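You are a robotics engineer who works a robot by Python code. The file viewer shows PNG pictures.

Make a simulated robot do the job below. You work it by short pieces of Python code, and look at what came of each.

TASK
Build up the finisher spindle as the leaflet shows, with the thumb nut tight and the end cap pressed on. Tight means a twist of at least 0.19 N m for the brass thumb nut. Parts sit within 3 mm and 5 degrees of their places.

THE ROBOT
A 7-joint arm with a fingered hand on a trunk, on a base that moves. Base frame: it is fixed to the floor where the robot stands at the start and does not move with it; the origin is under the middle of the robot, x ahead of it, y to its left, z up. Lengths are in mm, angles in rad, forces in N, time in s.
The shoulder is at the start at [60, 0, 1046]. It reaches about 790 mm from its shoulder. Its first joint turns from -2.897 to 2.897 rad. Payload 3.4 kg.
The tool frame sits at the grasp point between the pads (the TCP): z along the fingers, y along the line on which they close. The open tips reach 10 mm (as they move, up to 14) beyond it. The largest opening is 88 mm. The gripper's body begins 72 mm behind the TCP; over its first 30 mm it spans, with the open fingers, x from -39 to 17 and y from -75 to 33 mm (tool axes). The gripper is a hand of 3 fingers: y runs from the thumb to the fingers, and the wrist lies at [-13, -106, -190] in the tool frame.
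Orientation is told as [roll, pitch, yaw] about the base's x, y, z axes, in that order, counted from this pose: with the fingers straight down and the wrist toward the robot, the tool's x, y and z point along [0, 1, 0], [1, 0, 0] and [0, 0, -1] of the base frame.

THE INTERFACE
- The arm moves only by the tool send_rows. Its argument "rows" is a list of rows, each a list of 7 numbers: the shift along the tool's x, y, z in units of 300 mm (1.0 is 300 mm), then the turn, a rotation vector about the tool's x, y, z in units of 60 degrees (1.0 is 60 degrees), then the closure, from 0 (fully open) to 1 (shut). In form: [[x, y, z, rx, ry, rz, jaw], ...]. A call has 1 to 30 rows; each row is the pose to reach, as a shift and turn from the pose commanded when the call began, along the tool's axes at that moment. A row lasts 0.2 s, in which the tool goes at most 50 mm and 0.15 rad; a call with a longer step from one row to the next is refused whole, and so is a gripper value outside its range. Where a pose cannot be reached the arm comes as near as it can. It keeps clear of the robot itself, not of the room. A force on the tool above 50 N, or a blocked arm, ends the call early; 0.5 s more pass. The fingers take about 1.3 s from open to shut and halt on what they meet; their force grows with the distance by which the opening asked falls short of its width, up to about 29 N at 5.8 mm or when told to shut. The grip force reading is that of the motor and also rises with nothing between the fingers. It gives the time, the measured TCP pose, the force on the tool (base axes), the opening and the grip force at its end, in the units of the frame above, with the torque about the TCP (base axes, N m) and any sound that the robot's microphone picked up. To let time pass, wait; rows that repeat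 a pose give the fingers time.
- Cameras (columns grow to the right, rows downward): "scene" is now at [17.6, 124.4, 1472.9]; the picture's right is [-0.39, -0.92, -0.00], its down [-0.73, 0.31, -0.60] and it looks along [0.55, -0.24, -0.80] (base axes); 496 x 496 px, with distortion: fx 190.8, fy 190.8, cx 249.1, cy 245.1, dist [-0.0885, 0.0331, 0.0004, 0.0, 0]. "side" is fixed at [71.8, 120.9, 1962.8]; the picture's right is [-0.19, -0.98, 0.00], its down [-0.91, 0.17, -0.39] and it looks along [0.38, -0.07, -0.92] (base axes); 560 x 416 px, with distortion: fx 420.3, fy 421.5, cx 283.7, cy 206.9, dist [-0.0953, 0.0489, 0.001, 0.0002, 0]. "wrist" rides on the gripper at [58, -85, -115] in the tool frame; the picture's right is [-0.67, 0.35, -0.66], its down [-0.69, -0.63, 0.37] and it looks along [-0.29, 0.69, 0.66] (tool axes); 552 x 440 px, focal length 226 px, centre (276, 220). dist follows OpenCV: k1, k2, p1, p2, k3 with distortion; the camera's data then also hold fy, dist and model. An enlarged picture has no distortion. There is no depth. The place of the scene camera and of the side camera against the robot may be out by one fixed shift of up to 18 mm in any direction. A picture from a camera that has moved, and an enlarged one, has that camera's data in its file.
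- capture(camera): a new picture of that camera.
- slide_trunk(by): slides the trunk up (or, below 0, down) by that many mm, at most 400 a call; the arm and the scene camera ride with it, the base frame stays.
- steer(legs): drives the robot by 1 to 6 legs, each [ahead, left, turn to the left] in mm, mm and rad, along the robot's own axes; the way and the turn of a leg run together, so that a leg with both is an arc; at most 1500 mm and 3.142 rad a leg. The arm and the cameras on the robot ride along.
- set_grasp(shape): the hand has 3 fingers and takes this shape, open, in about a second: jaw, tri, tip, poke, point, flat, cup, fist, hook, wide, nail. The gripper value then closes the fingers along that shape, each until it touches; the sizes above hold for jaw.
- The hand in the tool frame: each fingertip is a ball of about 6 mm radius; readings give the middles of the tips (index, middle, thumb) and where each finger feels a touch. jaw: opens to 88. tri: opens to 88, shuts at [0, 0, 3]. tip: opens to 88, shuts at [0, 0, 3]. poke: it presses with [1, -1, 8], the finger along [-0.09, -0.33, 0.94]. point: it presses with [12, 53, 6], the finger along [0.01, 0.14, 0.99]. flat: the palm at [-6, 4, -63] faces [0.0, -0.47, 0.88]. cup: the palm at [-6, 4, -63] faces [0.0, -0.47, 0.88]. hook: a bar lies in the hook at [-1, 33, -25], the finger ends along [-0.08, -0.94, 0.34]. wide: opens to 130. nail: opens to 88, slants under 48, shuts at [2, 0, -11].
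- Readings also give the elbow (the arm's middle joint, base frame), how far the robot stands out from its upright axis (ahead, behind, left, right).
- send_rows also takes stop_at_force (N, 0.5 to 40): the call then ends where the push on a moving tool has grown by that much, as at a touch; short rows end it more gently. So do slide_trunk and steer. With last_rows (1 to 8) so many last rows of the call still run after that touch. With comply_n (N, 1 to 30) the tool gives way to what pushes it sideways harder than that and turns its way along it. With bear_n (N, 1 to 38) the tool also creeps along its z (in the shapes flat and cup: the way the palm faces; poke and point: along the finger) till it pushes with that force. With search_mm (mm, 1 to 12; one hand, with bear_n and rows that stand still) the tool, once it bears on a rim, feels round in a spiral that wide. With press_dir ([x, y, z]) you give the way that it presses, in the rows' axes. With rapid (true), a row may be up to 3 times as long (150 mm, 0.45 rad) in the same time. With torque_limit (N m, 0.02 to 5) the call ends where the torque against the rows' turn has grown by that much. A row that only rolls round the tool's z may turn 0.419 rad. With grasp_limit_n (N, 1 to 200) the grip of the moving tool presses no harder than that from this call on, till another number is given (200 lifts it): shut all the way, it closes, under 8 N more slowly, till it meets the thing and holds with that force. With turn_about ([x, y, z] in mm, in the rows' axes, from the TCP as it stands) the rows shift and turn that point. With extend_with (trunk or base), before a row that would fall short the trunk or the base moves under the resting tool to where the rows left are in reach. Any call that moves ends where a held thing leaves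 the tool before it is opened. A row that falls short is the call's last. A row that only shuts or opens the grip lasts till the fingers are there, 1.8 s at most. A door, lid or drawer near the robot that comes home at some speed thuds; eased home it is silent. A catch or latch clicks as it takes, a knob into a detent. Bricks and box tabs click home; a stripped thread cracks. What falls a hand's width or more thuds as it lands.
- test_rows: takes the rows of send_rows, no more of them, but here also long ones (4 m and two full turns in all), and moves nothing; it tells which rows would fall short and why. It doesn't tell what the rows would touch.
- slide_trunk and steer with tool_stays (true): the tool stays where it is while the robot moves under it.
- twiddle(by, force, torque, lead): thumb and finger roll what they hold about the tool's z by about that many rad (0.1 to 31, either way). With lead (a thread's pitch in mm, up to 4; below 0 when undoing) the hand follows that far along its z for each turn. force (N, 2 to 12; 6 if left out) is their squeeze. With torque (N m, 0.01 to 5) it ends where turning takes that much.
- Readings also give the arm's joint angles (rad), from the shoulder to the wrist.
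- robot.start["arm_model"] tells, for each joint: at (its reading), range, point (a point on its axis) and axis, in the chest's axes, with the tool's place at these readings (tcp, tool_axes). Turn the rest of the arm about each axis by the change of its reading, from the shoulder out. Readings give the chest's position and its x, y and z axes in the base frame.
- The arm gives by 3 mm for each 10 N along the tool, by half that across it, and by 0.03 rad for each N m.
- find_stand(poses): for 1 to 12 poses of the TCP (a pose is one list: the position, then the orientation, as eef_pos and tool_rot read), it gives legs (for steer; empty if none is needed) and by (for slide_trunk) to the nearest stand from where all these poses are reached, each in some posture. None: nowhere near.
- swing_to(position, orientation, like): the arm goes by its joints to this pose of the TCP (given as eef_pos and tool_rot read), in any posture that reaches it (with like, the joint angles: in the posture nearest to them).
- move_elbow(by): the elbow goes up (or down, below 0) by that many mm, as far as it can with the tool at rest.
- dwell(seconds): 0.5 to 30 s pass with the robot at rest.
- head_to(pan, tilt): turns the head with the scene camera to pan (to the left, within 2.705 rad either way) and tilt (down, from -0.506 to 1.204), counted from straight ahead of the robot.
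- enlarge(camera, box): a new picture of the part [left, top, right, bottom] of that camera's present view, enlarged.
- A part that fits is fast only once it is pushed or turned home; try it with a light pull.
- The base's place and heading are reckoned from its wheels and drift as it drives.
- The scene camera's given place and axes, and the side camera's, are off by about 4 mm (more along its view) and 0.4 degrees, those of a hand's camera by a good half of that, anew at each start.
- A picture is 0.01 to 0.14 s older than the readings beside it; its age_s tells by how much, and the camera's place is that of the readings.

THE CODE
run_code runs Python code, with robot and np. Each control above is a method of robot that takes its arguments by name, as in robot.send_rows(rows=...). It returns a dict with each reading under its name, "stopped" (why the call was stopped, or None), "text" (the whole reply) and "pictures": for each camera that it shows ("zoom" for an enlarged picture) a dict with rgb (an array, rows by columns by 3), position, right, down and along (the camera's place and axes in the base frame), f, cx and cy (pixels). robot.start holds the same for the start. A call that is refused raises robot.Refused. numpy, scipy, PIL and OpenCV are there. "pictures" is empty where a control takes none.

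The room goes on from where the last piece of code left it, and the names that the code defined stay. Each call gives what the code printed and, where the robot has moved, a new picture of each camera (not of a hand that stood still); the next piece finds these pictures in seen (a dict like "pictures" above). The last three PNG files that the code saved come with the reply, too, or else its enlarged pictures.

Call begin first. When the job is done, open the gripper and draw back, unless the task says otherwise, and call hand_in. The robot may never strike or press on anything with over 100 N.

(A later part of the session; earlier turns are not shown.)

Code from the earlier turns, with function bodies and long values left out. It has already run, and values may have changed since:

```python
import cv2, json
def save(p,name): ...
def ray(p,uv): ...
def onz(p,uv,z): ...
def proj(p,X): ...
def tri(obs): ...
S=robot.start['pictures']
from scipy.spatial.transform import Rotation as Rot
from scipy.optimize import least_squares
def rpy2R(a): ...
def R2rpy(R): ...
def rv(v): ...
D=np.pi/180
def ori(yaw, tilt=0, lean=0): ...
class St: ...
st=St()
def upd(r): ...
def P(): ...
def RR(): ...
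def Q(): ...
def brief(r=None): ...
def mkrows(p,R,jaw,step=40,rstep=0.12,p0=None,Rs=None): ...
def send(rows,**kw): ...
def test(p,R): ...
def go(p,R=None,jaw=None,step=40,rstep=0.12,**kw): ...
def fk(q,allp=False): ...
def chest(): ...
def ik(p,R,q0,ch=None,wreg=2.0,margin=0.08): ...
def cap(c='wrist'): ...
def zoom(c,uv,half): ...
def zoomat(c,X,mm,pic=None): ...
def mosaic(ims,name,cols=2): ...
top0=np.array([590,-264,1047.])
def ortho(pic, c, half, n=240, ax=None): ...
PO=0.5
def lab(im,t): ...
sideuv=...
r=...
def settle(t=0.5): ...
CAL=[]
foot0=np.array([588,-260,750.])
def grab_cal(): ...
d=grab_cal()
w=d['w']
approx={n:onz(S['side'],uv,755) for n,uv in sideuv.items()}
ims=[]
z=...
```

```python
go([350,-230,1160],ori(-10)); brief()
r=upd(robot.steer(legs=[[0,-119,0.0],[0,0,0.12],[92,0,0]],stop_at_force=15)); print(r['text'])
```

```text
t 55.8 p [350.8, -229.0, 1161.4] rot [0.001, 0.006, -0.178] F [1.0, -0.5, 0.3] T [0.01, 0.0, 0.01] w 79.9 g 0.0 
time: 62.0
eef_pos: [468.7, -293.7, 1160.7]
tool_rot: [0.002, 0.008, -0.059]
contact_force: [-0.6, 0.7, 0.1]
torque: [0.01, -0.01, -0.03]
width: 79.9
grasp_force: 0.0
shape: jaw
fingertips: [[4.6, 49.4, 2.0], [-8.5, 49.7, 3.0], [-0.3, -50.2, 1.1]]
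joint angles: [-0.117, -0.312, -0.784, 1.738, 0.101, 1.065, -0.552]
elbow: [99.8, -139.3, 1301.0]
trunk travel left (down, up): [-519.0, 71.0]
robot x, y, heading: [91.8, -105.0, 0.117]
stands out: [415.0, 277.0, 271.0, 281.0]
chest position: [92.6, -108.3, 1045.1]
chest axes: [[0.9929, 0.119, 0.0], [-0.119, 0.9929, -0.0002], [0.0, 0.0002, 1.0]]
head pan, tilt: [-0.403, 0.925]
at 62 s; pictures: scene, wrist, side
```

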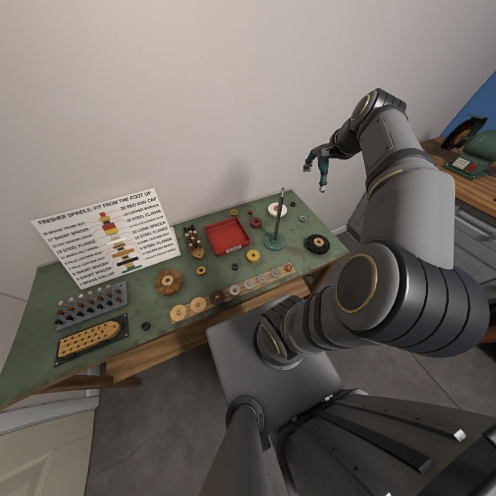

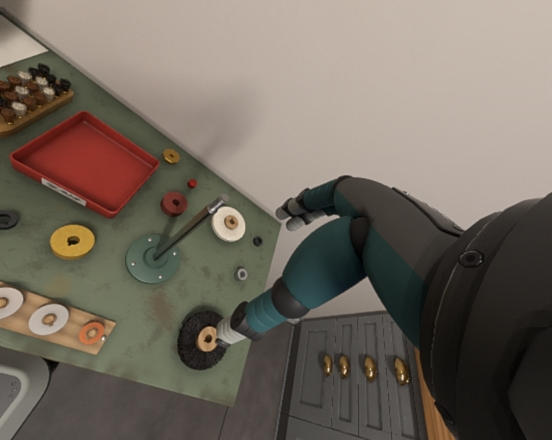

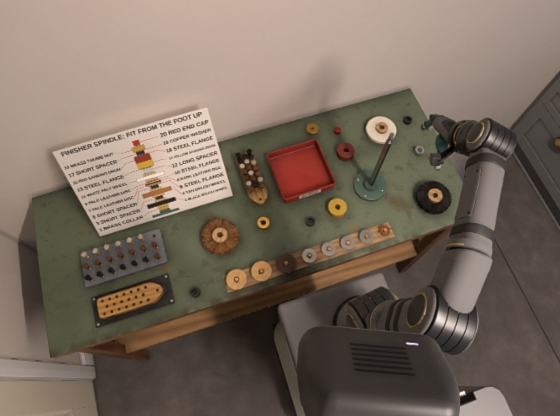

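```python
upd(robot.set_grasp(shape='tip')); st.jaw=0
CAL=[]
poses=[([560,-265,1105],0,0),([560,-265,1105],30,0),([575,-250,1100],-30,0),([590,-245,1100],-60,0),([590,-245,1100],-90,0),([590,-250,1100],-90,30),([580,-260,1100],-60,30),([570,-270,1100],-30,30),([570,-280,1100],0,30)]
for p,y,t in poses:
    tx=test(p,ori(y,t))
    if 'every row is in reach' not in tx: print(p,y,t,tx); continue
    go(p,ori(y,t)); d=grab_cal(); print(y,t,P(),np.round(Rot.from_matrix(ori(y,t).T@RR()).as_rotvec(),3),Q(),(RR().T@(d['w']['position']-P())).round(1))
mosaic([cv2.resize(d['top']['rgb'],None,fx=.6,fy=.6) for d in CAL],'a.png',3)
mosaic([cv2.resize(d['foot']['rgb'],None,fx=.6,fy=.6) for d in CAL],'b.png',3)
```

```text
0 0 [ 559.9 -265.3 1104.6] [-0.     0.002  0.003] [-0.218  0.026 -0.88   1.698  0.433  0.899 -0.716] [  58.6  -84.7 -113.6]
30 0 [ 559.  -266.7 1105.3] [ 0.001 -0.005 -0.003] [ 0.037  0.262 -0.84   1.491  0.833  1.319 -1.4  ] [  58.8  -85.3 -112.5]
-30 0 [ 575.9 -247.7 1099.5] [0.003 0.003 0.002] [-0.321 -0.01  -0.75   1.74  -0.19   0.785  0.307] [  57.7  -85.1 -114.5]
-60 0 [ 589.7 -245.5 1100.5] [-0.    -0.002 -0.003] [-0.372  0.164 -0.724  1.585 -0.424  1.021  0.988] [  57.2  -86.1 -113.7]
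-90 0 [ 590.5 -245.2 1100. ] [ 0.     0.005 -0.001] [-0.401  0.429 -0.845  1.33  -0.314  1.351  1.367] [  59.   -84.4 -112.8]
-90 30 [ 589.1 -249.9 1100.2] [ 0.    -0.007  0.002] [-0.691 -0.04  -0.92   1.859 -0.824  0.908  2.025] [  58.   -83.9 -114.1]
-60 30 [ 581.5 -260.1 1099.5] [-0.001  0.001  0.   ] [-0.801 -0.36  -1.117  1.97  -0.789  0.625  1.408] [  58.2  -85.  -115.9]
-30 30 [ 568.9 -270.7 1099.7] [-0.005 -0.001 -0.002] [-1.079 -0.838 -1.292  1.838 -0.747  0.782  0.693] [  56.6  -84.7 -114.6]
0 30 [ 570.  -280.3 1100.1] [ 0.006 -0.001  0.002] [-1.403 -1.143 -1.326  1.447 -0.672  1.201  0.091] [  57.5  -86.3 -114.4]
at 83 s; pictures: scene, wrist, side, a.png, b.png
```

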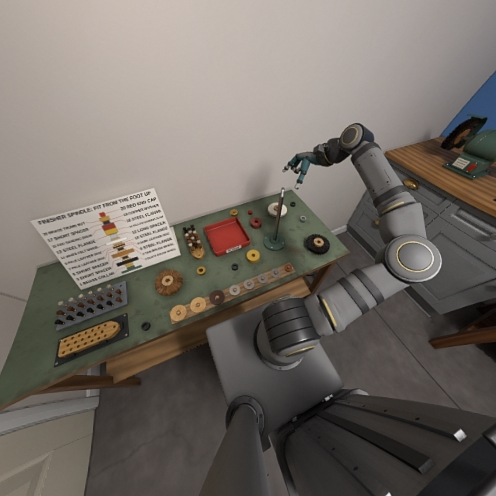

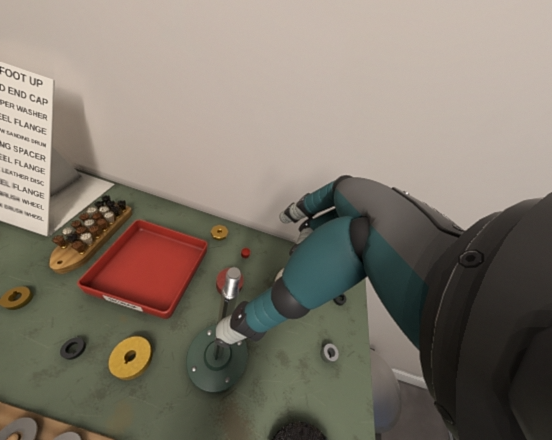

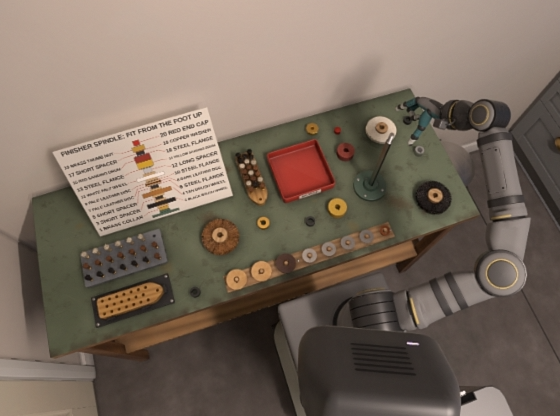

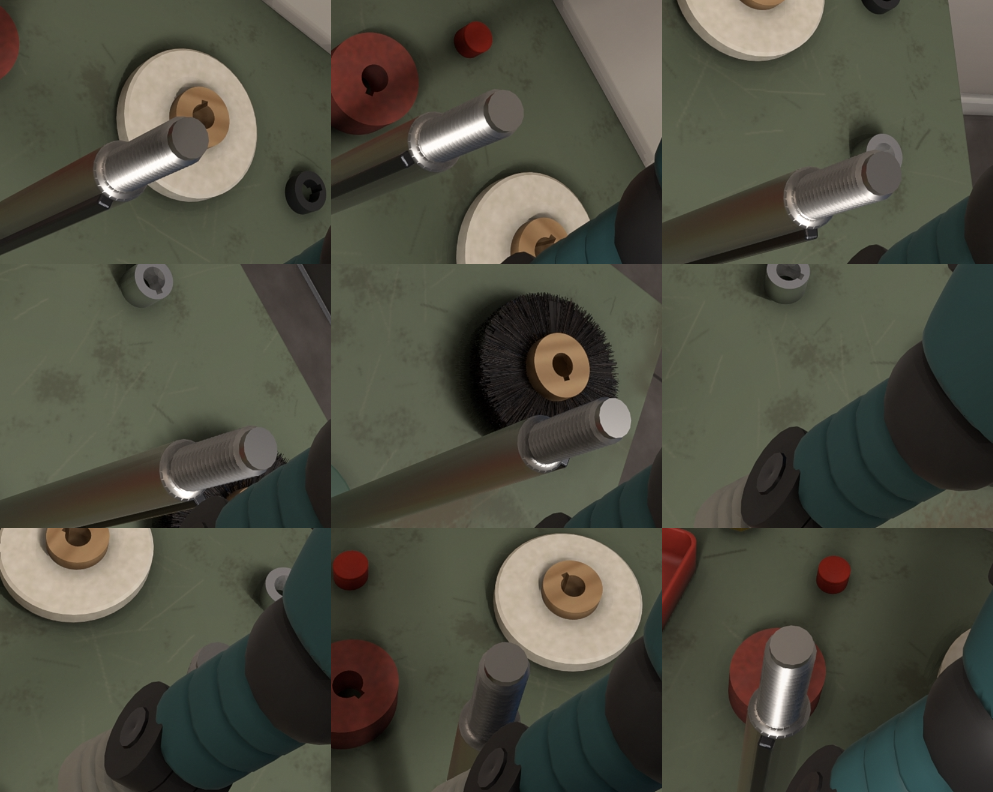

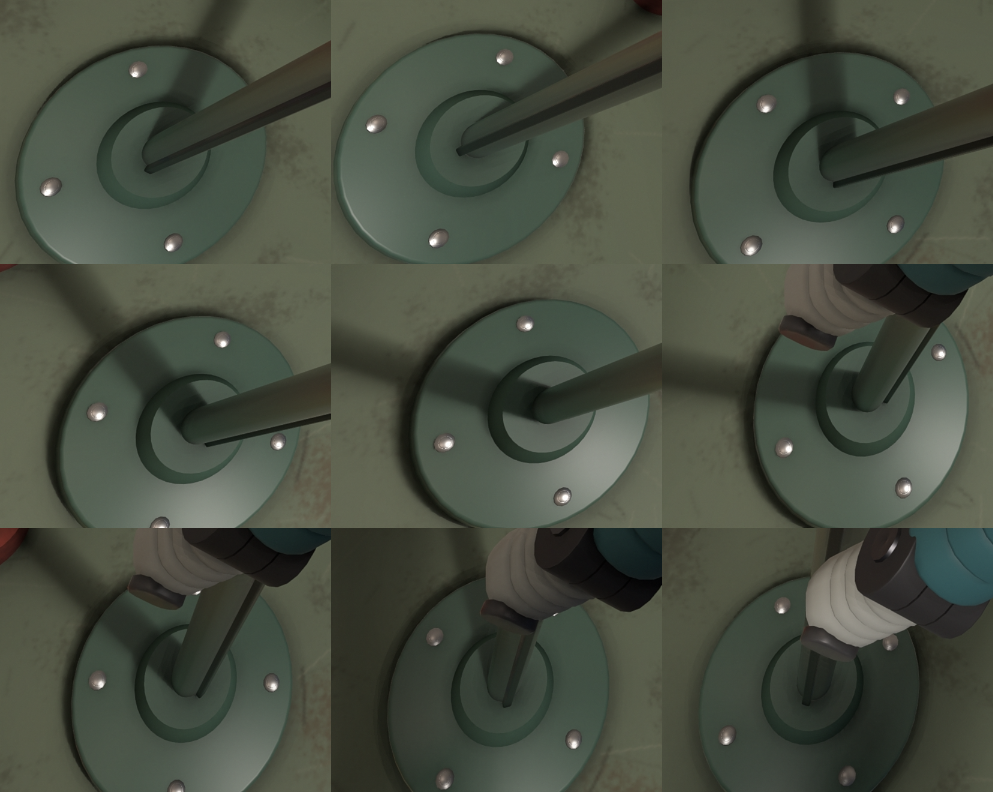

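```python
src3=r'''
from scipy import ndimage as ndi
def basis(n):
    n=np.array(n,float); n/=np.linalg.norm(n); a=np.array([1.,0,0])-n*n[0]
    if np.linalg.norm(a)<0.2: a=np.array([0,1.,0])-n*n[1]
    a/=np.linalg.norm(a); return a,np.cross(n,a)
def circ(c,r,n=(0,0,1),ang=None):
    ang=np.linspace(0,2*np.pi,90,endpoint=False) if ang is None else np.asarray(ang)
    a,b=basis(n); return np.array(c)+r*(np.cos(ang)[:,None]*a+np.sin(ang)[:,None]*b)
def edges(pic,X0,X1,L=6,thr=2.0,sig=0.9):
    # search along image direction from X0 to X1 for strongest colour edge
    u0=proj(pic,X0);u1=proj(pic,X1); d=u1-u0; d/=np.linalg.norm(d,axis=1,keepdims=True); t=np.stack([-d[:,1],d[:,0]],1)
    s=np.arange(-L-3,L+3.01,0.25); img=np.sqrt(pic['rgb'].astype(np.float32))*11
    pr=0
    for o in (-1.2,0,1.2):
        U=(u0+o*t)[:,None]+s[None,:,None]*d[:,None]
        pr=pr+cv2.remap(img,(U[...,0]-PO).astype(np.float32),(U[...,1]-PO).astype(np.float32),cv2.INTER_LINEAR,borderMode=cv2.BORDER_REPLICATE)/3
    g=np.linalg.norm(ndi.gaussian_filter1d(pr,sig*4,axis=1,order=1),axis=2)*4
    g=g*(np.abs(s)<=L)[None]; k=(g*(1-0.35*(s/L)**2)[None]).argmax(1); gm=g[np.arange(len(k)),k]
    uv=u0+s[k][:,None]*d; H,W=img.shape[:2]
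    ok=(gm>thr)&(np.abs(s[k])<L-0.3)&(uv[:,0]>2)&(uv[:,0]<W-2)&(uv[:,1]>2)&(uv[:,1]<H-2)
    return uv,ok,gm
def onplane(pic,uv,c,n):
    d=ray(pic,uv);o=np.array(pic['position']); n=np.array(n,float)
    return o+d*(((np.array(c)-o)@n)/(d@n))[:,None]
def cedges(pic,c,r,n=(0,0,1),L=6,ang=None,thr=2.0):
    uv,ok,g=edges(pic,circ(c,r,n,ang),circ(c,r+0.1,n,ang),L,thr); return uv[ok]
def fitcirc(pic,c,r,n=(0,0,1),Ls=(10,5,3),freer=True,ang=None):
    c=np.array(c,float); a,b=basis(n)
    for L in Ls:
        uv=cedges(pic,c,r,n,L,ang); X=onplane(pic,uv,c,n)-c; xy=np.stack([X@a,X@b],1)
        px=np.linalg.norm(c-pic['position'])/pic['f']
        s=least_squares(lambda v:np.linalg.norm(xy-v[:2],axis=1)-(v[2] if freer else r),[0,0,r],loss='cauchy',f_scale=px*0.7)
        c=c+s.x[0]*a+s.x[1]*b; r=s.x[2] if freer else r
    return c,r,np.mean(np.abs(s.fun)<px),uv
def draw(pic,curves,pts=None,im=None):
    im=(pic['rgb'] if im is None else im).copy()
    for X in curves:
        for u in proj(pic,np.array(X).reshape(-1,3)):
            if np.all(np.abs(u)<5000): cv2.circle(im,(int(u[0]),int(u[1])),0,(0,255,0),-1)
    if pts is not None:
        for u in pts: cv2.circle(im,(int(u[0]),int(u[1])),0,(255,0,255),-1)
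    return im
'''
exec(src3)
tops={0:(189,138),1:(172,111),2:(219,172),3:(259,184),4:(283,153),7:(174,134),8:(130,118)}
X,res=tri([(CAL[i]['top'],np.array(u)/.6) for i,u in tops.items()]); print(X,res)
obs=[];ims=[]
for i,u in tops.items():
    p=CAL[i]['top']; c=onz(p,np.array(u)/.6,X[2]); c,r,fr,uv=fitcirc(p,c,4.9,Ls=(5,3,3)); print(i,c.round(2),round(r,2),fr); obs.append((i,'top',4,proj(p,c)))
    u=proj(p,c).astype(int); ims.append(cv2.resize(draw(p,[],uv)[u[1]-60:u[1]+60,u[0]-60:u[0]+60],None,fx=2,fy=2,interpolation=0))
mosaic(ims,'a.png',4)
riv={0:[(138,70),(51,187),(173,243)],1:[(173,58),(44,124),(107,238),(229,159)],2:[(104,104),(240,97),(234,225),(89,245)],3:[(222,76),(96,148),(278,178)],4:[(194,60),(112,179),(232,232)],5:[(277,89),(122,184),(242,224)],6:[(97,153),(271,155)],7:[(103,109),(242,211),(113,252)],8:[(120,78),(65,207),(185,248)]}
for i,us in riv.items():
    p=CAL[i]['foot']; im=p['rgb'].astype(float)
    for u in us:
        u=np.array(u)/.6; x0,y0=(u-25).astype(int); sub=im[y0:y0+50,x0:x0+50]
        m=ndi.binary_fill_holes(ndi.binary_closing((sub[...,0]/(sub[...,1]+1))>0.95,iterations=2)); l,nn=ndi.label(m); m=l==l[25,25]
        cy,cx=ndi.center_of_mass(m); uv=np.array([x0+cx+PO,y0+cy+PO]); Y=onz(p,uv,745)
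        k=int(((np.degrees(np.arctan2(Y[1]+262,Y[0]-585))-7)%360)//90); print(i,k,m.sum(),Y.round(1)); obs.append((i,'foot',k,uv))
```

```text
[ 571.66813906 -259.67371517 1061.07412377] [1.  1.7 0.9 0.9 1.8 1.1 0.6]
0 [ 572.65 -259.12 1061.07] 4.89 0.9325842696629213
1 [ 569.92 -259.04 1061.07] 5.44 0.6463414634146342
2 [ 572.01 -259.06 1061.07] 5.46 0.5466666666666666
3 [ 570.5  -260.68 1061.07] 4.93 0.9666666666666667
4 [ 571.79 -261.61 1061.07] 4.92 1.0
7 [ 572.42 -260.95 1061.07] 4.9 0.9294117647058824
8 [ 571.5  -259.08 1061.07] 4.93 0.9438202247191011
0 0 671 [ 604.5 -229.3  745. ]
0 1 864 [ 544.  -237.1  745. ]
0 2 690 [ 551.9 -297.6  745. ]
1 0 610 [ 604.2 -226.2  745. ]
1 1 820 [ 543.8 -234.1  745. ]
1 2 779 [ 551.8 -294.5  745. ]
1 3 599 [ 612.2 -286.6  745. ]
2 0 796 [ 599.9 -232.3  745. ]
2 3 571 [ 607.7 -292.9  745. ]
2 2 628 [ 547.1 -300.7  745. ]
2 1 925 [ 539.2 -240.1  745. ]
3 3 577 [ 602.2 -294.2  745. ]
3 0 861 [ 594.3 -233.7  745. ]
3 2 548 [ 541.5 -302.2  745. ]
4 3 613 [ 600.  -293.6  745. ]
4 0 886 [ 592.1 -233.2  745. ]
4 1 876 [ 531.5 -241.5  745. ]
5 2 513 [ 544.  -301.6  745. ]
5 0 795 [ 596.5 -233.2  745. ]
5 1 772 [ 535.9 -241.2  745. ]
6 0 752 [ 600.8 -230.   745. ]
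6 2 596 [ 547.9 -298.5  745. ]
7 0 696 [ 602.9 -228.7  745. ]
7 2 670 [ 550.3 -297.1  745. ]
7 1 829 [ 542.4 -236.6  745. ]
8 0 598 [ 601.9 -224.2  745. ]
8 1 773 [ 541.4 -232.1  745. ]
8 2 770 [ 549.4 -292.6  745. ]
at 83 s; pictures: a.png
```

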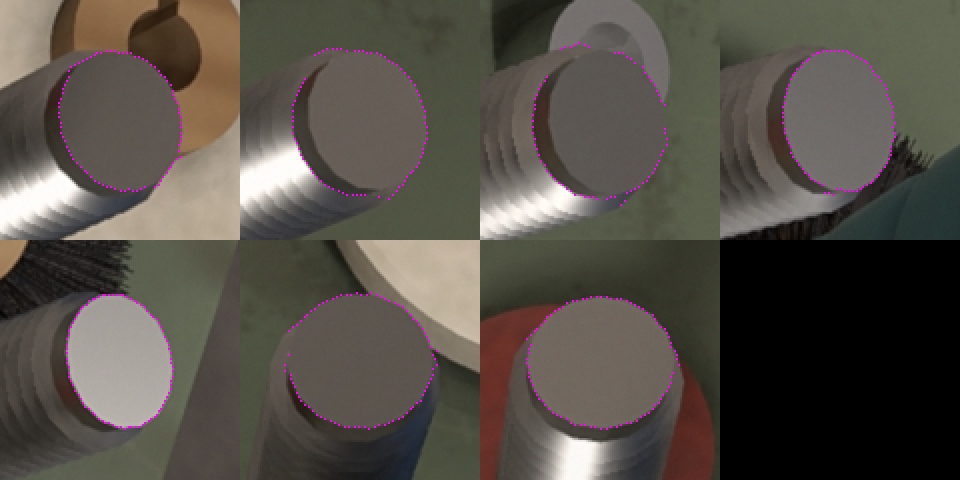

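```python
for j,(i,u) in enumerate(tops.items()):
    p=CAL[i]['top']; u0=obs[j][3]+(np.array([5,-2]) if i in(1,2) else 0); c=onz(p,u0,X[2]); c,r,fr,uv=fitcirc(p,c,4.92,Ls=(3,2,2),freer=False); print(i,c.round(2),fr); obs[j]=(i,'top',4,proj(p,c))
def camR(p): return np.array([p['right'],p['down'],p['along']]).T
offs=np.array([d['R'].T@(d['w']['position']-d['p']) for d in CAL]); print(offs.mean(0),offs.std(0))
Rtc0=Rot.from_matrix([d['R'].T@camR(d['w']) for d in CAL]); Rtc=Rtc0.mean().as_matrix(); print((Rtc0.mean().inv()*Rtc0).as_rotvec().std(0)); ttc=np.array([58,-85,-114.3])
def BA(mode,prior=True):
    def f(v):
        out=[]
        for i,kind,k,uv in obs:
            d=CAL[i];p=d[kind]
            if mode=='cam': Rt=camR(p)@Rtc.T; o=p['position']+Rt@v[:3]
            elif mode=='tcp': Rt=d['R']; o=d['p']+Rt@(ttc+v[:3])
            Rc=Rt@rv(v[3:6])@Rtc; Y=Rc.T@(v[6+3*k:9+3*k]-o)
            out+=list((np.array([Y[0]/Y[2],Y[1]/Y[2]])-(uv-[p['cx'],p['cy']])/p['f'])*Y[2])
        return np.r_[out,v[:3]/3*0.3,v[3:6]/0.005*0.3]
    v0=np.r_[np.zeros(6),600,-230,755,540,-238,755,548,-298,755,608,-290,755,X]
    s=least_squares(f,v0); print(mode,'rms',np.sqrt(np.mean(s.fun[:-6]**2)).round(3),s.x[:3].round(2),s.x[3:6].round(4)); print(s.x[6:].reshape(-1,3).round(1), s.x[6:18].reshape(-1,3).mean(0).round(1))
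    cov=np.linalg.inv(s.jac.T@s.jac)*np.mean(s.fun**2); print(np.sqrt(np.diag(cov))[:6].round(4)); print(s.fun[:14].round(2)); return s.x
va=BA('cam'); vb=BA('tcp')
```

```text
0 [ 572.66 -259.12 1061.07] 0.9659090909090909
1 [ 570.61 -259.14 1061.07] 1.0
2 [ 572.09 -259.77 1061.07] 0.9642857142857143
3 [ 570.51 -260.69 1061.07] 1.0
4 [ 571.78 -261.61 1061.07] 1.0
7 [ 572.41 -260.94 1061.07] 0.9634146341463414
8 [ 571.5  -259.08 1061.07] 0.9550561797752809
[  57.9351056   -85.05302352 -114.00172581] [0.74964517 0.72792518 0.95873703]
[0.00099647 0.000821   0.00124799]
cam rms 0.587 [-2.54  0.24  4.47] [-0.0065  0.0004 -0.    ]
[[ 595.1 -229.6  783.2]
 [ 540.  -237.   783.2]
 [ 547.1 -291.9  783.2]
 [ 601.8 -284.3  783.9]
 [ 570.7 -260.4 1060.9]] [ 571.  -260.7  783.4]
[1.0886e+00 1.8460e+00 2.3730e+00 2.8000e-03 1.7000e-03 1.6000e-03]
[-0.42  0.67  0.23 -0.45  0.34  0.24 -0.23 -1.14  0.36  0.32 -0.62  0.47
  0.42 -0.12]
tcp rms 0.574 [-0.38 -1.46 -2.29] [-0.0014  0.0037  0.0013]
[[ 596.2 -227.4  772.6]
 [ 538.8 -234.7  772.7]
 [ 546.5 -292.2  771.3]
 [ 603.4 -285.   771.7]
 [ 571.2 -259.8 1063.5]] [ 571.2 -259.8  772.1]
[1.0542e+00 1.7810e+00 2.3023e+00 2.5000e-03 1.6000e-03 1.5000e-03]
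[-0.14  0.08 -0.12 -0.5   1.3   0.18 -0.17  0.11 -0.65 -0.04 -0.17 -0.11
 -0.15  0.34]
at 83 s; pictures: none, as the robot has not moved
```

```python
go([540,-200,1130],ori(-30,0)); go([500,80,1050],ori(-30,0)); print(Q(),st.r['elbow'])
go([505,85,870],ori(-30,0)); settle(); brief(); print(Q(),st.r['elbow'],st.r['chest position'])
z=zoomat('wrist',[520,92,770],40); save(z,'a.png')
```

```text
[-1.155 -0.033 -0.539  1.923 -0.707  1.131  1.529] [170.0, -85.7, 1303.0]
t 90.2 p [504.0, 86.6, 871.1] rot [-0.001, -0.003, -0.52] F [1.2, -0.6, -0.9] T [0.0, -0.03, 0.0] w 82.4 g 0.0 
[-1.155  0.401 -0.593  2.112 -0.731  0.609  1.855] [205.6, 14.2, 1274.4] [91.2, -107.9, 1045.2]
at 90 s; pictures: scene, wrist, side, a.png
```

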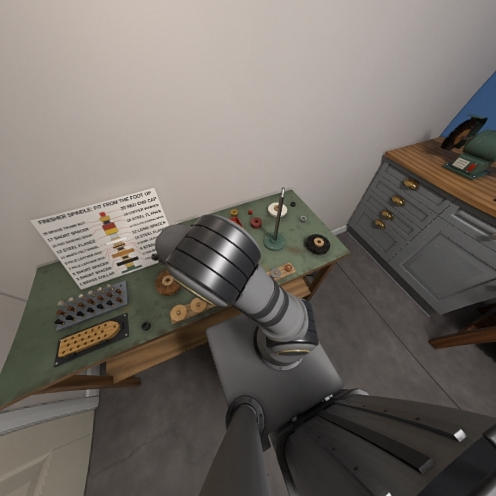

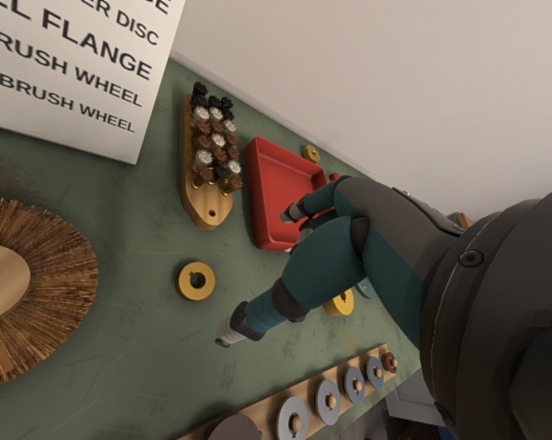

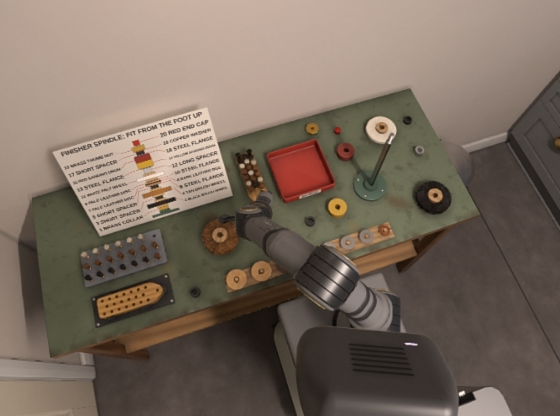

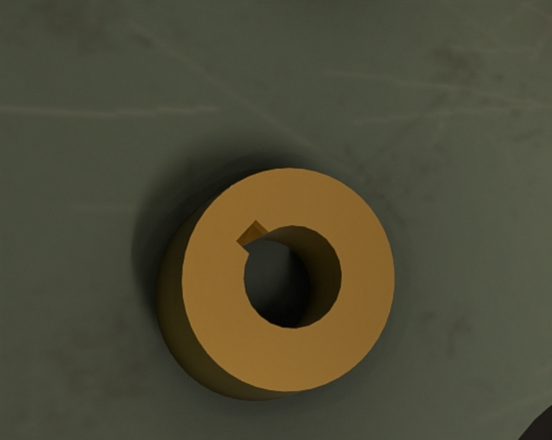

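```python
c0=onz(z,(289,279),772); print(c0); c,r,fr,uv=fitcirc(z,c0,18); print(c,r,fr); print(fitcirc(z,c,8.4)[:3])
col0=c
def viewpose(X,R,back=55,side=10):
    d=-ttc/np.linalg.norm(ttc); return np.array(X)-R@(d*back+np.array([side,0,0]))
CAL2=[]
for y,t,l in [(-30,0,0),(-70,0,0),(-105,0,0),(-105,30,0),(-65,30,0),(-20,30,0),(20,30,0),(45,0,0),(10,0,0),(0,0,15),(-30,-15,15),(-30,10,-20)]:
    R=ori(y,t,l); p=viewpose(col0,R,back=65)
    p[2]=max(p[2],822)
    tx=test(p,R)
    if 'every row is in reach' not in tx: print(p,y,t,tx); continue
    r=go(p,R); 
    if r['stopped']: break
    settle(); w=cap(); zz=zoomat('wrist',col0,30,w); CAL2.append(dict(z=zz,p=P(),R=RR(),q=Q(),ch=chest())); print(y,t,l,P(),Q())
mosaic([cv2.resize(d['z']['rgb'],None,fx=.5,fy=.5) for d in CAL2],'a.png',4)
```

```text
[510.20967493  89.67209848 772.        ]
[510.73316731  88.92298254 772.        ] 17.734763456167663 1.0
(array([510.7522261 ,  88.92151927, 772.        ]), np.float64(8.148494159779366), np.float64(0.9767441860465116))
-30 0 0 [488.3 119.4 823. ] [-1.192  0.585 -0.532  2.051 -0.684  0.564  1.983]
-70 0 0 [512.1 126.8 821.5] [-1.033  0.831 -0.464  1.588 -0.274  1.082  2.166]
-105 0 0 [532.9 119.3 821.9] [-0.838  1.052 -0.469  1.166  0.005  1.496  2.433]
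-105 30 0 [510.1 127.4 823.2] [-1.285  1.026 -0.7    1.525 -0.099  1.183  2.918]
-65 30 0 [484.6 116.6 821.2] [-1.702  0.88  -0.941  2.147 -0.304  0.449  2.679]
-20 30 0 [473.2  90.6 821. ] [-1.792  1.077 -1.196  2.557 -0.482 -0.614  2.307]
20 30 0 [481.7  64.3 822.6] [-1.269  1.304 -1.258  2.391 -0.777 -1.518  1.819]
45 0 0 [474.1  73.8 823.2] [-1.576  1.464 -1.442  2.4   -0.892 -1.391  1.539]
10 0 0 [472.8  97.3 820.4] [-1.869  1.389 -1.426  2.386 -1.145 -0.819  2.37 ]
0 0 15 [489.7 104.4 828.3] [-1.641  1.339 -1.457  2.114 -1.566 -0.997  2.756]
[503.55962533 123.68862571 822.74084579] -30 -15 would fall short: row 2, 3, 4, 5 (row 2: joint 7 at its end (1 is at the shoulder); short by 3.0 mm and 0.052 rad; another posture of the arm reaches the last pose; with extend_with the robot looks for a place from which the rows are in reach)
fingertips at the last pose, as now bent (base frame): [[543.0, 99.0, 808.0], [510.0, 122.0, 863.0], [461.0, 148.0, 835.0]]
[469.61266748 119.48115519 822.        ] -30 10 would fall short: row 3, 4, 5, 6, 7 (row 3: joint 7 at its end (1 is at the shoulder); short by 2.0 mm and 0.07 rad; another posture of the arm reaches the last pose; with extend_with the robot looks for a place from which the rows are in reach)
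fingertips at the last pose, as now bent (base frame): [[509.0, 96.0, 837.0], [447.0, 114.0, 857.0], [428.0, 143.0, 804.0]]
at 112 s; pictures: scene, wrist, side, a.png
```

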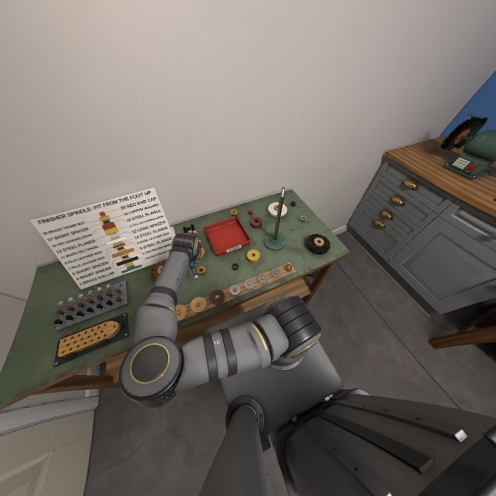

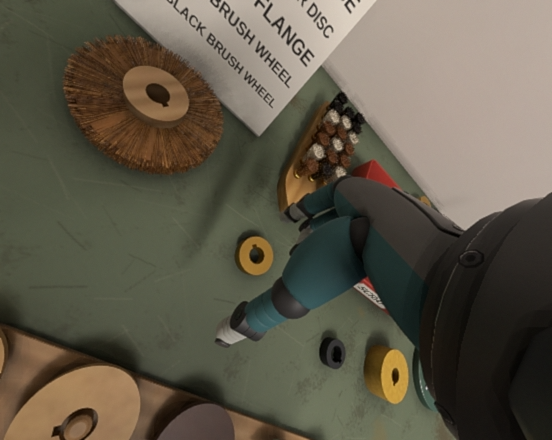

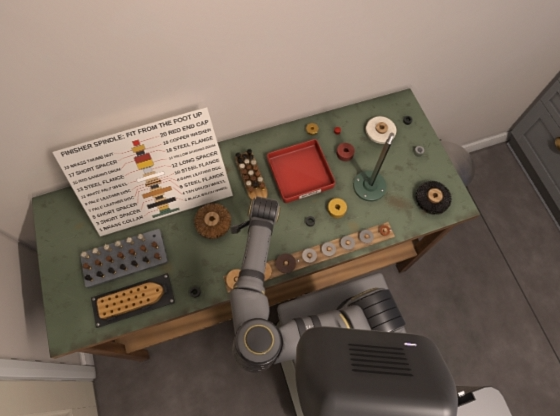

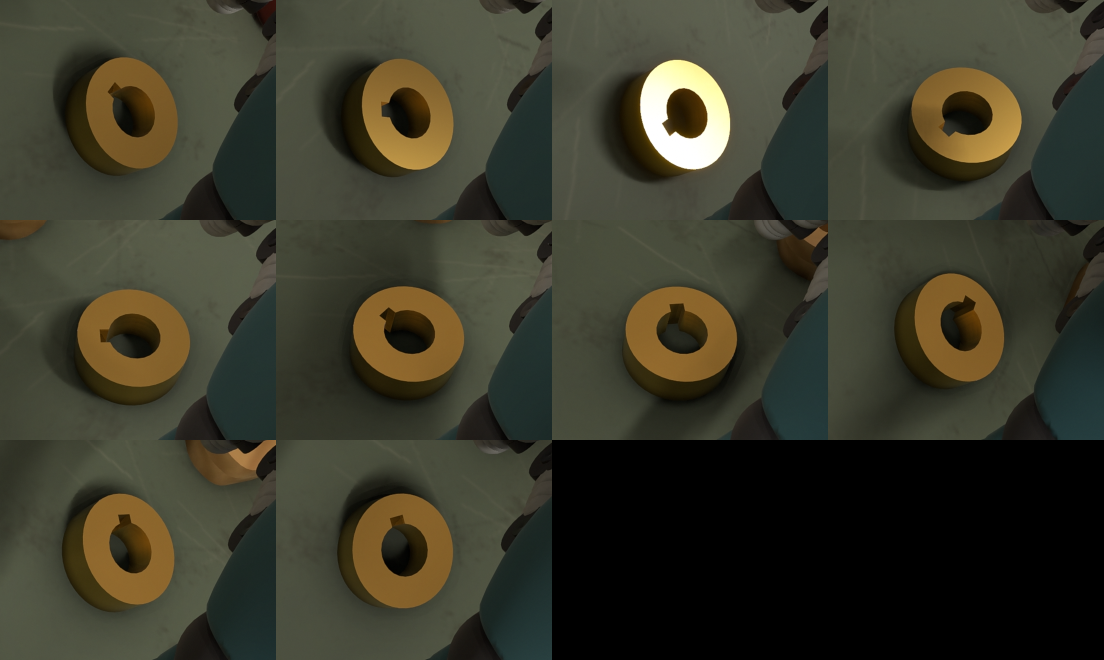

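```python
a=S['side']['rgb'].astype(float); b=seen['side']['rgb'].astype(float)
df=np.clip(np.abs(cv2.GaussianBlur(a,(0,0),1)-cv2.GaussianBlur(b,(0,0),1))*4,0,255).astype(np.uint8)
z=zoom('side',(222,225),60)
mosaic([df,z],'a.png')
print(onz(S['side'],(220,235.5),785),onz(S['side'],(212,219),785))
print(st.r['text'])
z=zoom('wrist',(150,100),100); save(z,'b.png')
for d in CAL2:
    p,R,pts=fk(d['q'],True); c,C=d['ch']; print((pts[[3,5,6]]@C.T+c).round().tolist())
```

```text
[500.43615605 230.56099865 785.        ] [556.77721203 247.41448983 785.        ]
time: 111.9
eef_pos: [489.7, 104.4, 828.3]
tool_rot: [0.004, 0.261, 0.002]
contact_force: [0.3, -0.2, 0.4]
mean force: [-0.04, -0.14, 0.12]
torque: [0.01, 0.02, -0.01]
width: 82.4
grasp_force: 0.0
shape: tip
fingertips: [[0.4, 49.1, 2.8], [-8.0, -3.1, -39.3], [1.0, -49.8, 0.8]]
joint angles: [-1.641, 1.339, -1.457, 2.114, -1.566, -0.997, 2.756]
elbow: [136.3, 152.4, 1099.2]
trunk travel left (down, up): [-515.0, 75.0]
robot x, y, heading: [91.6, -105.1, 0.117]
stands out: [474.0, 277.0, 326.0, 265.0]
chest position: [91.4, -107.8, 1043.2]
chest axes: [[0.9929, 0.119, 0.0005], [-0.119, 0.9929, -0.0012], [-0.0006, 0.0011, 1.0]]
head pan, tilt: [-0.403, 0.925]
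[[212.0, 58.0, 1246.0], [392.0, 162.0, 1013.0], [428.0, 140.0, 957.0]]
[[253.0, 88.0, 1198.0], [465.0, 222.0, 1012.0], [479.0, 183.0, 956.0]]
[[304.0, 88.0, 1148.0], [550.0, 225.0, 1013.0], [539.0, 184.0, 957.0]]
[[213.0, 129.0, 1158.0], [436.0, 257.0, 981.0], [452.0, 209.0, 932.0]]
[[125.0, 114.0, 1195.0], [344.0, 166.0, 979.0], [388.0, 140.0, 931.0]]
[[103.0, 133.0, 1159.0], [338.0, 29.0, 980.0], [387.0, 40.0, 932.0]]
[[230.0, 144.0, 1104.0], [419.0, -71.0, 980.0], [449.0, -30.0, 932.0]]
[[153.0, 162.0, 1065.0], [409.0, -9.0, 1013.0], [439.0, 21.0, 957.0]]
[[78.0, 148.0, 1082.0], [371.0, 67.0, 1011.0], [413.0, 74.0, 956.0]]
[[138.0, 156.0, 1099.0], [437.0, 90.0, 1038.0], [463.0, 91.0, 973.0]]
at 112 s; pictures: a.png, b.png
```

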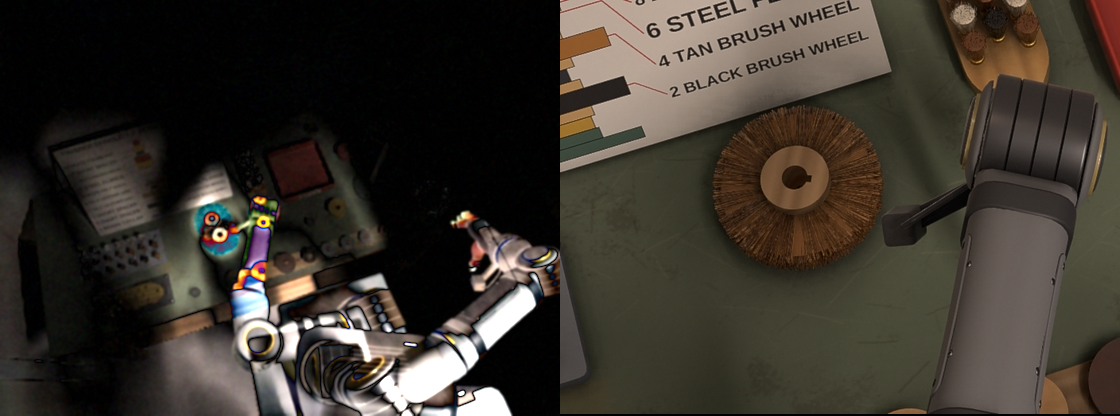

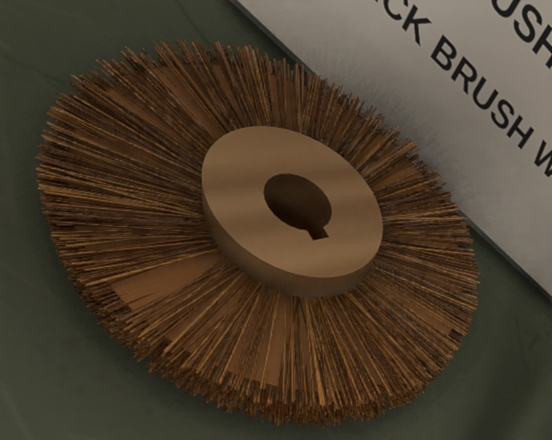

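```python
E2=[]
for d in CAL2:
    c,r,fr,uv=fitcirc(d['z'],col0,17.8,Ls=(30,14,6,3)); c2,r2,fr2,_=fitcirc(d['z'],c,r*0.46,Ls=(5,3)); print(c.round(1),round(r,2),round(fr,2),(c2-c).round(2),round(r2/r*18,2)); E2.append((proj(d['z'],c),r/np.linalg.norm(c-d['z']['position'])))
def toolpose(p,tp,tR,wt=0.5):
    Rt=camR(p)@Rtc.T; t=p['position']-Rt@ttc
    Rm=Rt@rv(wt*Rot.from_matrix(Rt.T@tR).as_rotvec()); return t*(1-wt)+wt*tp,Rm
def BA2(wt):
    def f(v):
        out=[]
        def one(d,p,X,uv):
            t,Rt=toolpose(p,d['p'],d['R'],wt); o=t+Rt@(ttc+v[:3]); Y=(Rt@rv(v[3:6])@Rtc).T@(X-o)
            return list((Y[:2]/Y[2]-(uv-[p['cx'],p['cy']])/p['f'])*Y[2]),np.linalg.norm(Y)
        cx,cy,zf,rr,an,zt=v[6:12]
        for i,kind,k,uv in obs:
            X=np.array([cx,cy,zt]) if k==4 else np.array([cx+rr*np.cos(an+k*np.pi/2),cy+rr*np.sin(an+k*np.pi/2),zf])
            out+=[x*(1 if k==4 else 0.5) for x in one(CAL[i],CAL[i][kind],X,uv)[0]]
        for d,(uv,a) in zip(CAL2,E2):
            e,dist=one(d,d['z'],v[12:15],uv); out+=e+[dist-v[15]/a]
        return np.r_[out,v[:3]/3*0.4,v[3:6]/0.005*0.4]
    s=least_squares(f,np.r_[np.zeros(6),571,-260,775,41,0.9,1062,col0,18]); print(wt,'rms',np.sqrt(np.mean(s.fun[:-6]**2)).round(3),np.sqrt(np.mean(s.fun[-36:-6]**2)).round(3),s.x[:3].round(2),s.x[3:6].round(4),s.x[6:].round(2),np.degrees(s.x[10])-45)
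    cov=np.linalg.inv(s.jac.T@s.jac)*np.mean(s.fun**2); print('   sd',np.sqrt(np.diag(cov)).round(3)); return s.x
for wt in [0,1,0.5]: vv=BA2(wt)
```

```text
[510.2  90.3 772. ] 17.6 1.0 [ 0.01 -0.02  0.  ] 8.28
[510.8  91.1 772. ] 17.62 1.0 [ 0.   -0.06  0.  ] 8.24
[511.   90.3 772. ] 17.74 1.0 [-0.01 -0.02  0.  ] 8.16
[510.5  89.9 772. ] 17.68 1.0 [ 0.02 -0.03  0.  ] 8.25
[509.6  91.  772. ] 17.64 1.0 [ 0.01 -0.01  0.  ] 8.28
[509.8  90.2 772. ] 17.75 1.0 [ 0.01 -0.04  0.  ] 8.24
[508.6  90.4 772. ] 17.63 1.0 [0.02 0.03 0.  ] 8.27
[509.   90.2 772. ] 17.65 1.0 [0.02 0.01 0.  ] 8.26
[509.4  91.1 772. ] 17.67 1.0 [ 0.02 -0.01  0.  ] 8.27
[509.   91.4 772. ] 17.64 1.0 [ 0.02 -0.    0.  ] 8.27
0 rms 0.411 0.463 [-1.38 -0.1   1.23] [-0.0027  0.0013  0.0005] [ 5.70870e+02 -2.60350e+02  7.77900e+02  3.99400e+01  9.20000e-01
  1.06176e+03  5.09750e+02  8.98600e+01  7.70640e+02  1.76800e+01] 7.430471143769523
   sd [7.520e-01 1.334e+00 1.772e+00 2.000e-03 1.000e-03 2.000e-03 2.630e-01
 1.920e-01 3.750e+00 5.100e-01 4.000e-03 4.510e-01 1.570e-01 1.600e-01
 3.980e-01 1.860e-01]
1 rms 0.388 0.483 [-0.43 -1.35 -1.2 ] [-0.0023  0.0027  0.0011] [ 5.71250e+02 -2.59770e+02  7.73810e+02  4.06400e+01  9.10000e-01
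  1.06302e+03  5.09900e+02  9.07400e+01  7.72400e+02  1.77800e+01] 7.291236477731331
   sd [7.110e-01 1.258e+00 1.677e+00 2.000e-03 1.000e-03 2.000e-03 2.480e-01
 1.820e-01 3.574e+00 4.850e-01 4.000e-03 4.270e-01 1.490e-01 1.520e-01
 3.780e-01 1.760e-01]
0.5 rms 0.279 0.269 [-0.89 -0.74 -0.02] [-0.0024  0.002   0.0008] [ 5.71050e+02 -2.60060e+02  7.75780e+02  4.03000e+01  9.10000e-01
  1.06239e+03  5.09820e+02  9.03000e+01  7.71520e+02  1.77300e+01] 7.360131189538663
   sd [5.120e-01 9.070e-01 1.207e+00 1.000e-03 1.000e-03 1.000e-03 1.790e-01
 1.310e-01 2.563e+00 3.480e-01 3.000e-03 3.070e-01 1.070e-01 1.090e-01
 2.720e-01 1.270e-01]
at 112 s; pictures: none, as the robot has not moved
```

```python
MT=ttc+vv[:3]; MR=rv(vv[3:6])@Rtc
src4=r'''
def fixp(p,tp=None,tR=None):
    t,Rt=toolpose(p,P() if tp is None else tp,RR() if tR is None else tR); q=dict(p); Rc=Rt@MR
    q['position']=t+Rt@MT; q['right'],q['down'],q['along']=Rc.T; q['tp']=t; q['tR']=Rt; return q
def intool(p):
    q=dict(p); q['position']=MT.copy(); q['right'],q['down'],q['along']=MR.T; return q
def shot(X,mm):
    return fixp(zoomat('wrist',X,mm))
def sideview(pic,c,half,n=400):
    # view on the vertical plane through c, facing the camera; up is up
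    d=np.array(c)-pic['position']; d[2]=0; d/=np.linalg.norm(d); left=np.cross([0,0,1],d)
    return ortho(pic,c,half,n,ax=(np.array([0,0,1.]),left))
def grid(im,half,step=5):
    im=im.copy(); n=im.shape[0]
    for k in np.arange(-int(half/step)*step,half,step):
        u=int(round((n-1)/2+k*n/2/half)); L=12 if k==0 else 5
        im[u,:L]=im[u,-L:]=(255,255,0); im[:L,u]=im[-L:,u]=(255,255,0)
    return im
'''
exec(src4)
SP=np.array([571.05,-260.06,1062.4]); KEY=187.3
ims=[]
for i in [0,1,2,3,4,8]:
    p=fixp(CAL[i]['top'],CAL[i]['p'],CAL[i]['R']); k=np.array([np.cos(KEY*D),np.sin(KEY*D),0]); t=np.cross([0,0,1],k)
    cur=[circ(SP,4.92),circ(SP-[0,0,33],7.5)]+[np.array([SP-[0,0,h]+k*10+s*1.6*t for h in np.arange(37,70,1.)]) for s in(-1,1)]
    u=proj(p,SP-[0,0,25]).astype(int); ims.append(cv2.resize(draw(p,cur)[max(0,u[1]-130):u[1]+130,max(0,u[0]-130):u[0]+130],None,fx=2,fy=2,interpolation=cv2.INTER_CUBIC))
mosaic(ims,'a.png',3)
p=fixp(CAL2[6]['z'],CAL2[6]['p'],CAL2[6]['R']); col=np.array([509.82,90.3,771.5]); c,r,_,_=fitcirc(p,col,17.7)
mosaic([grid(ortho(p,c,15,500),15,1),grid(sideview(p,c+17.7*np.r_[(p['position']-c)[:2]/np.linalg.norm((p['position']-c)[:2]),0],25,500),25,5)],'b.png')
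```

```text
at 112 s; pictures: a.png, b.png
```

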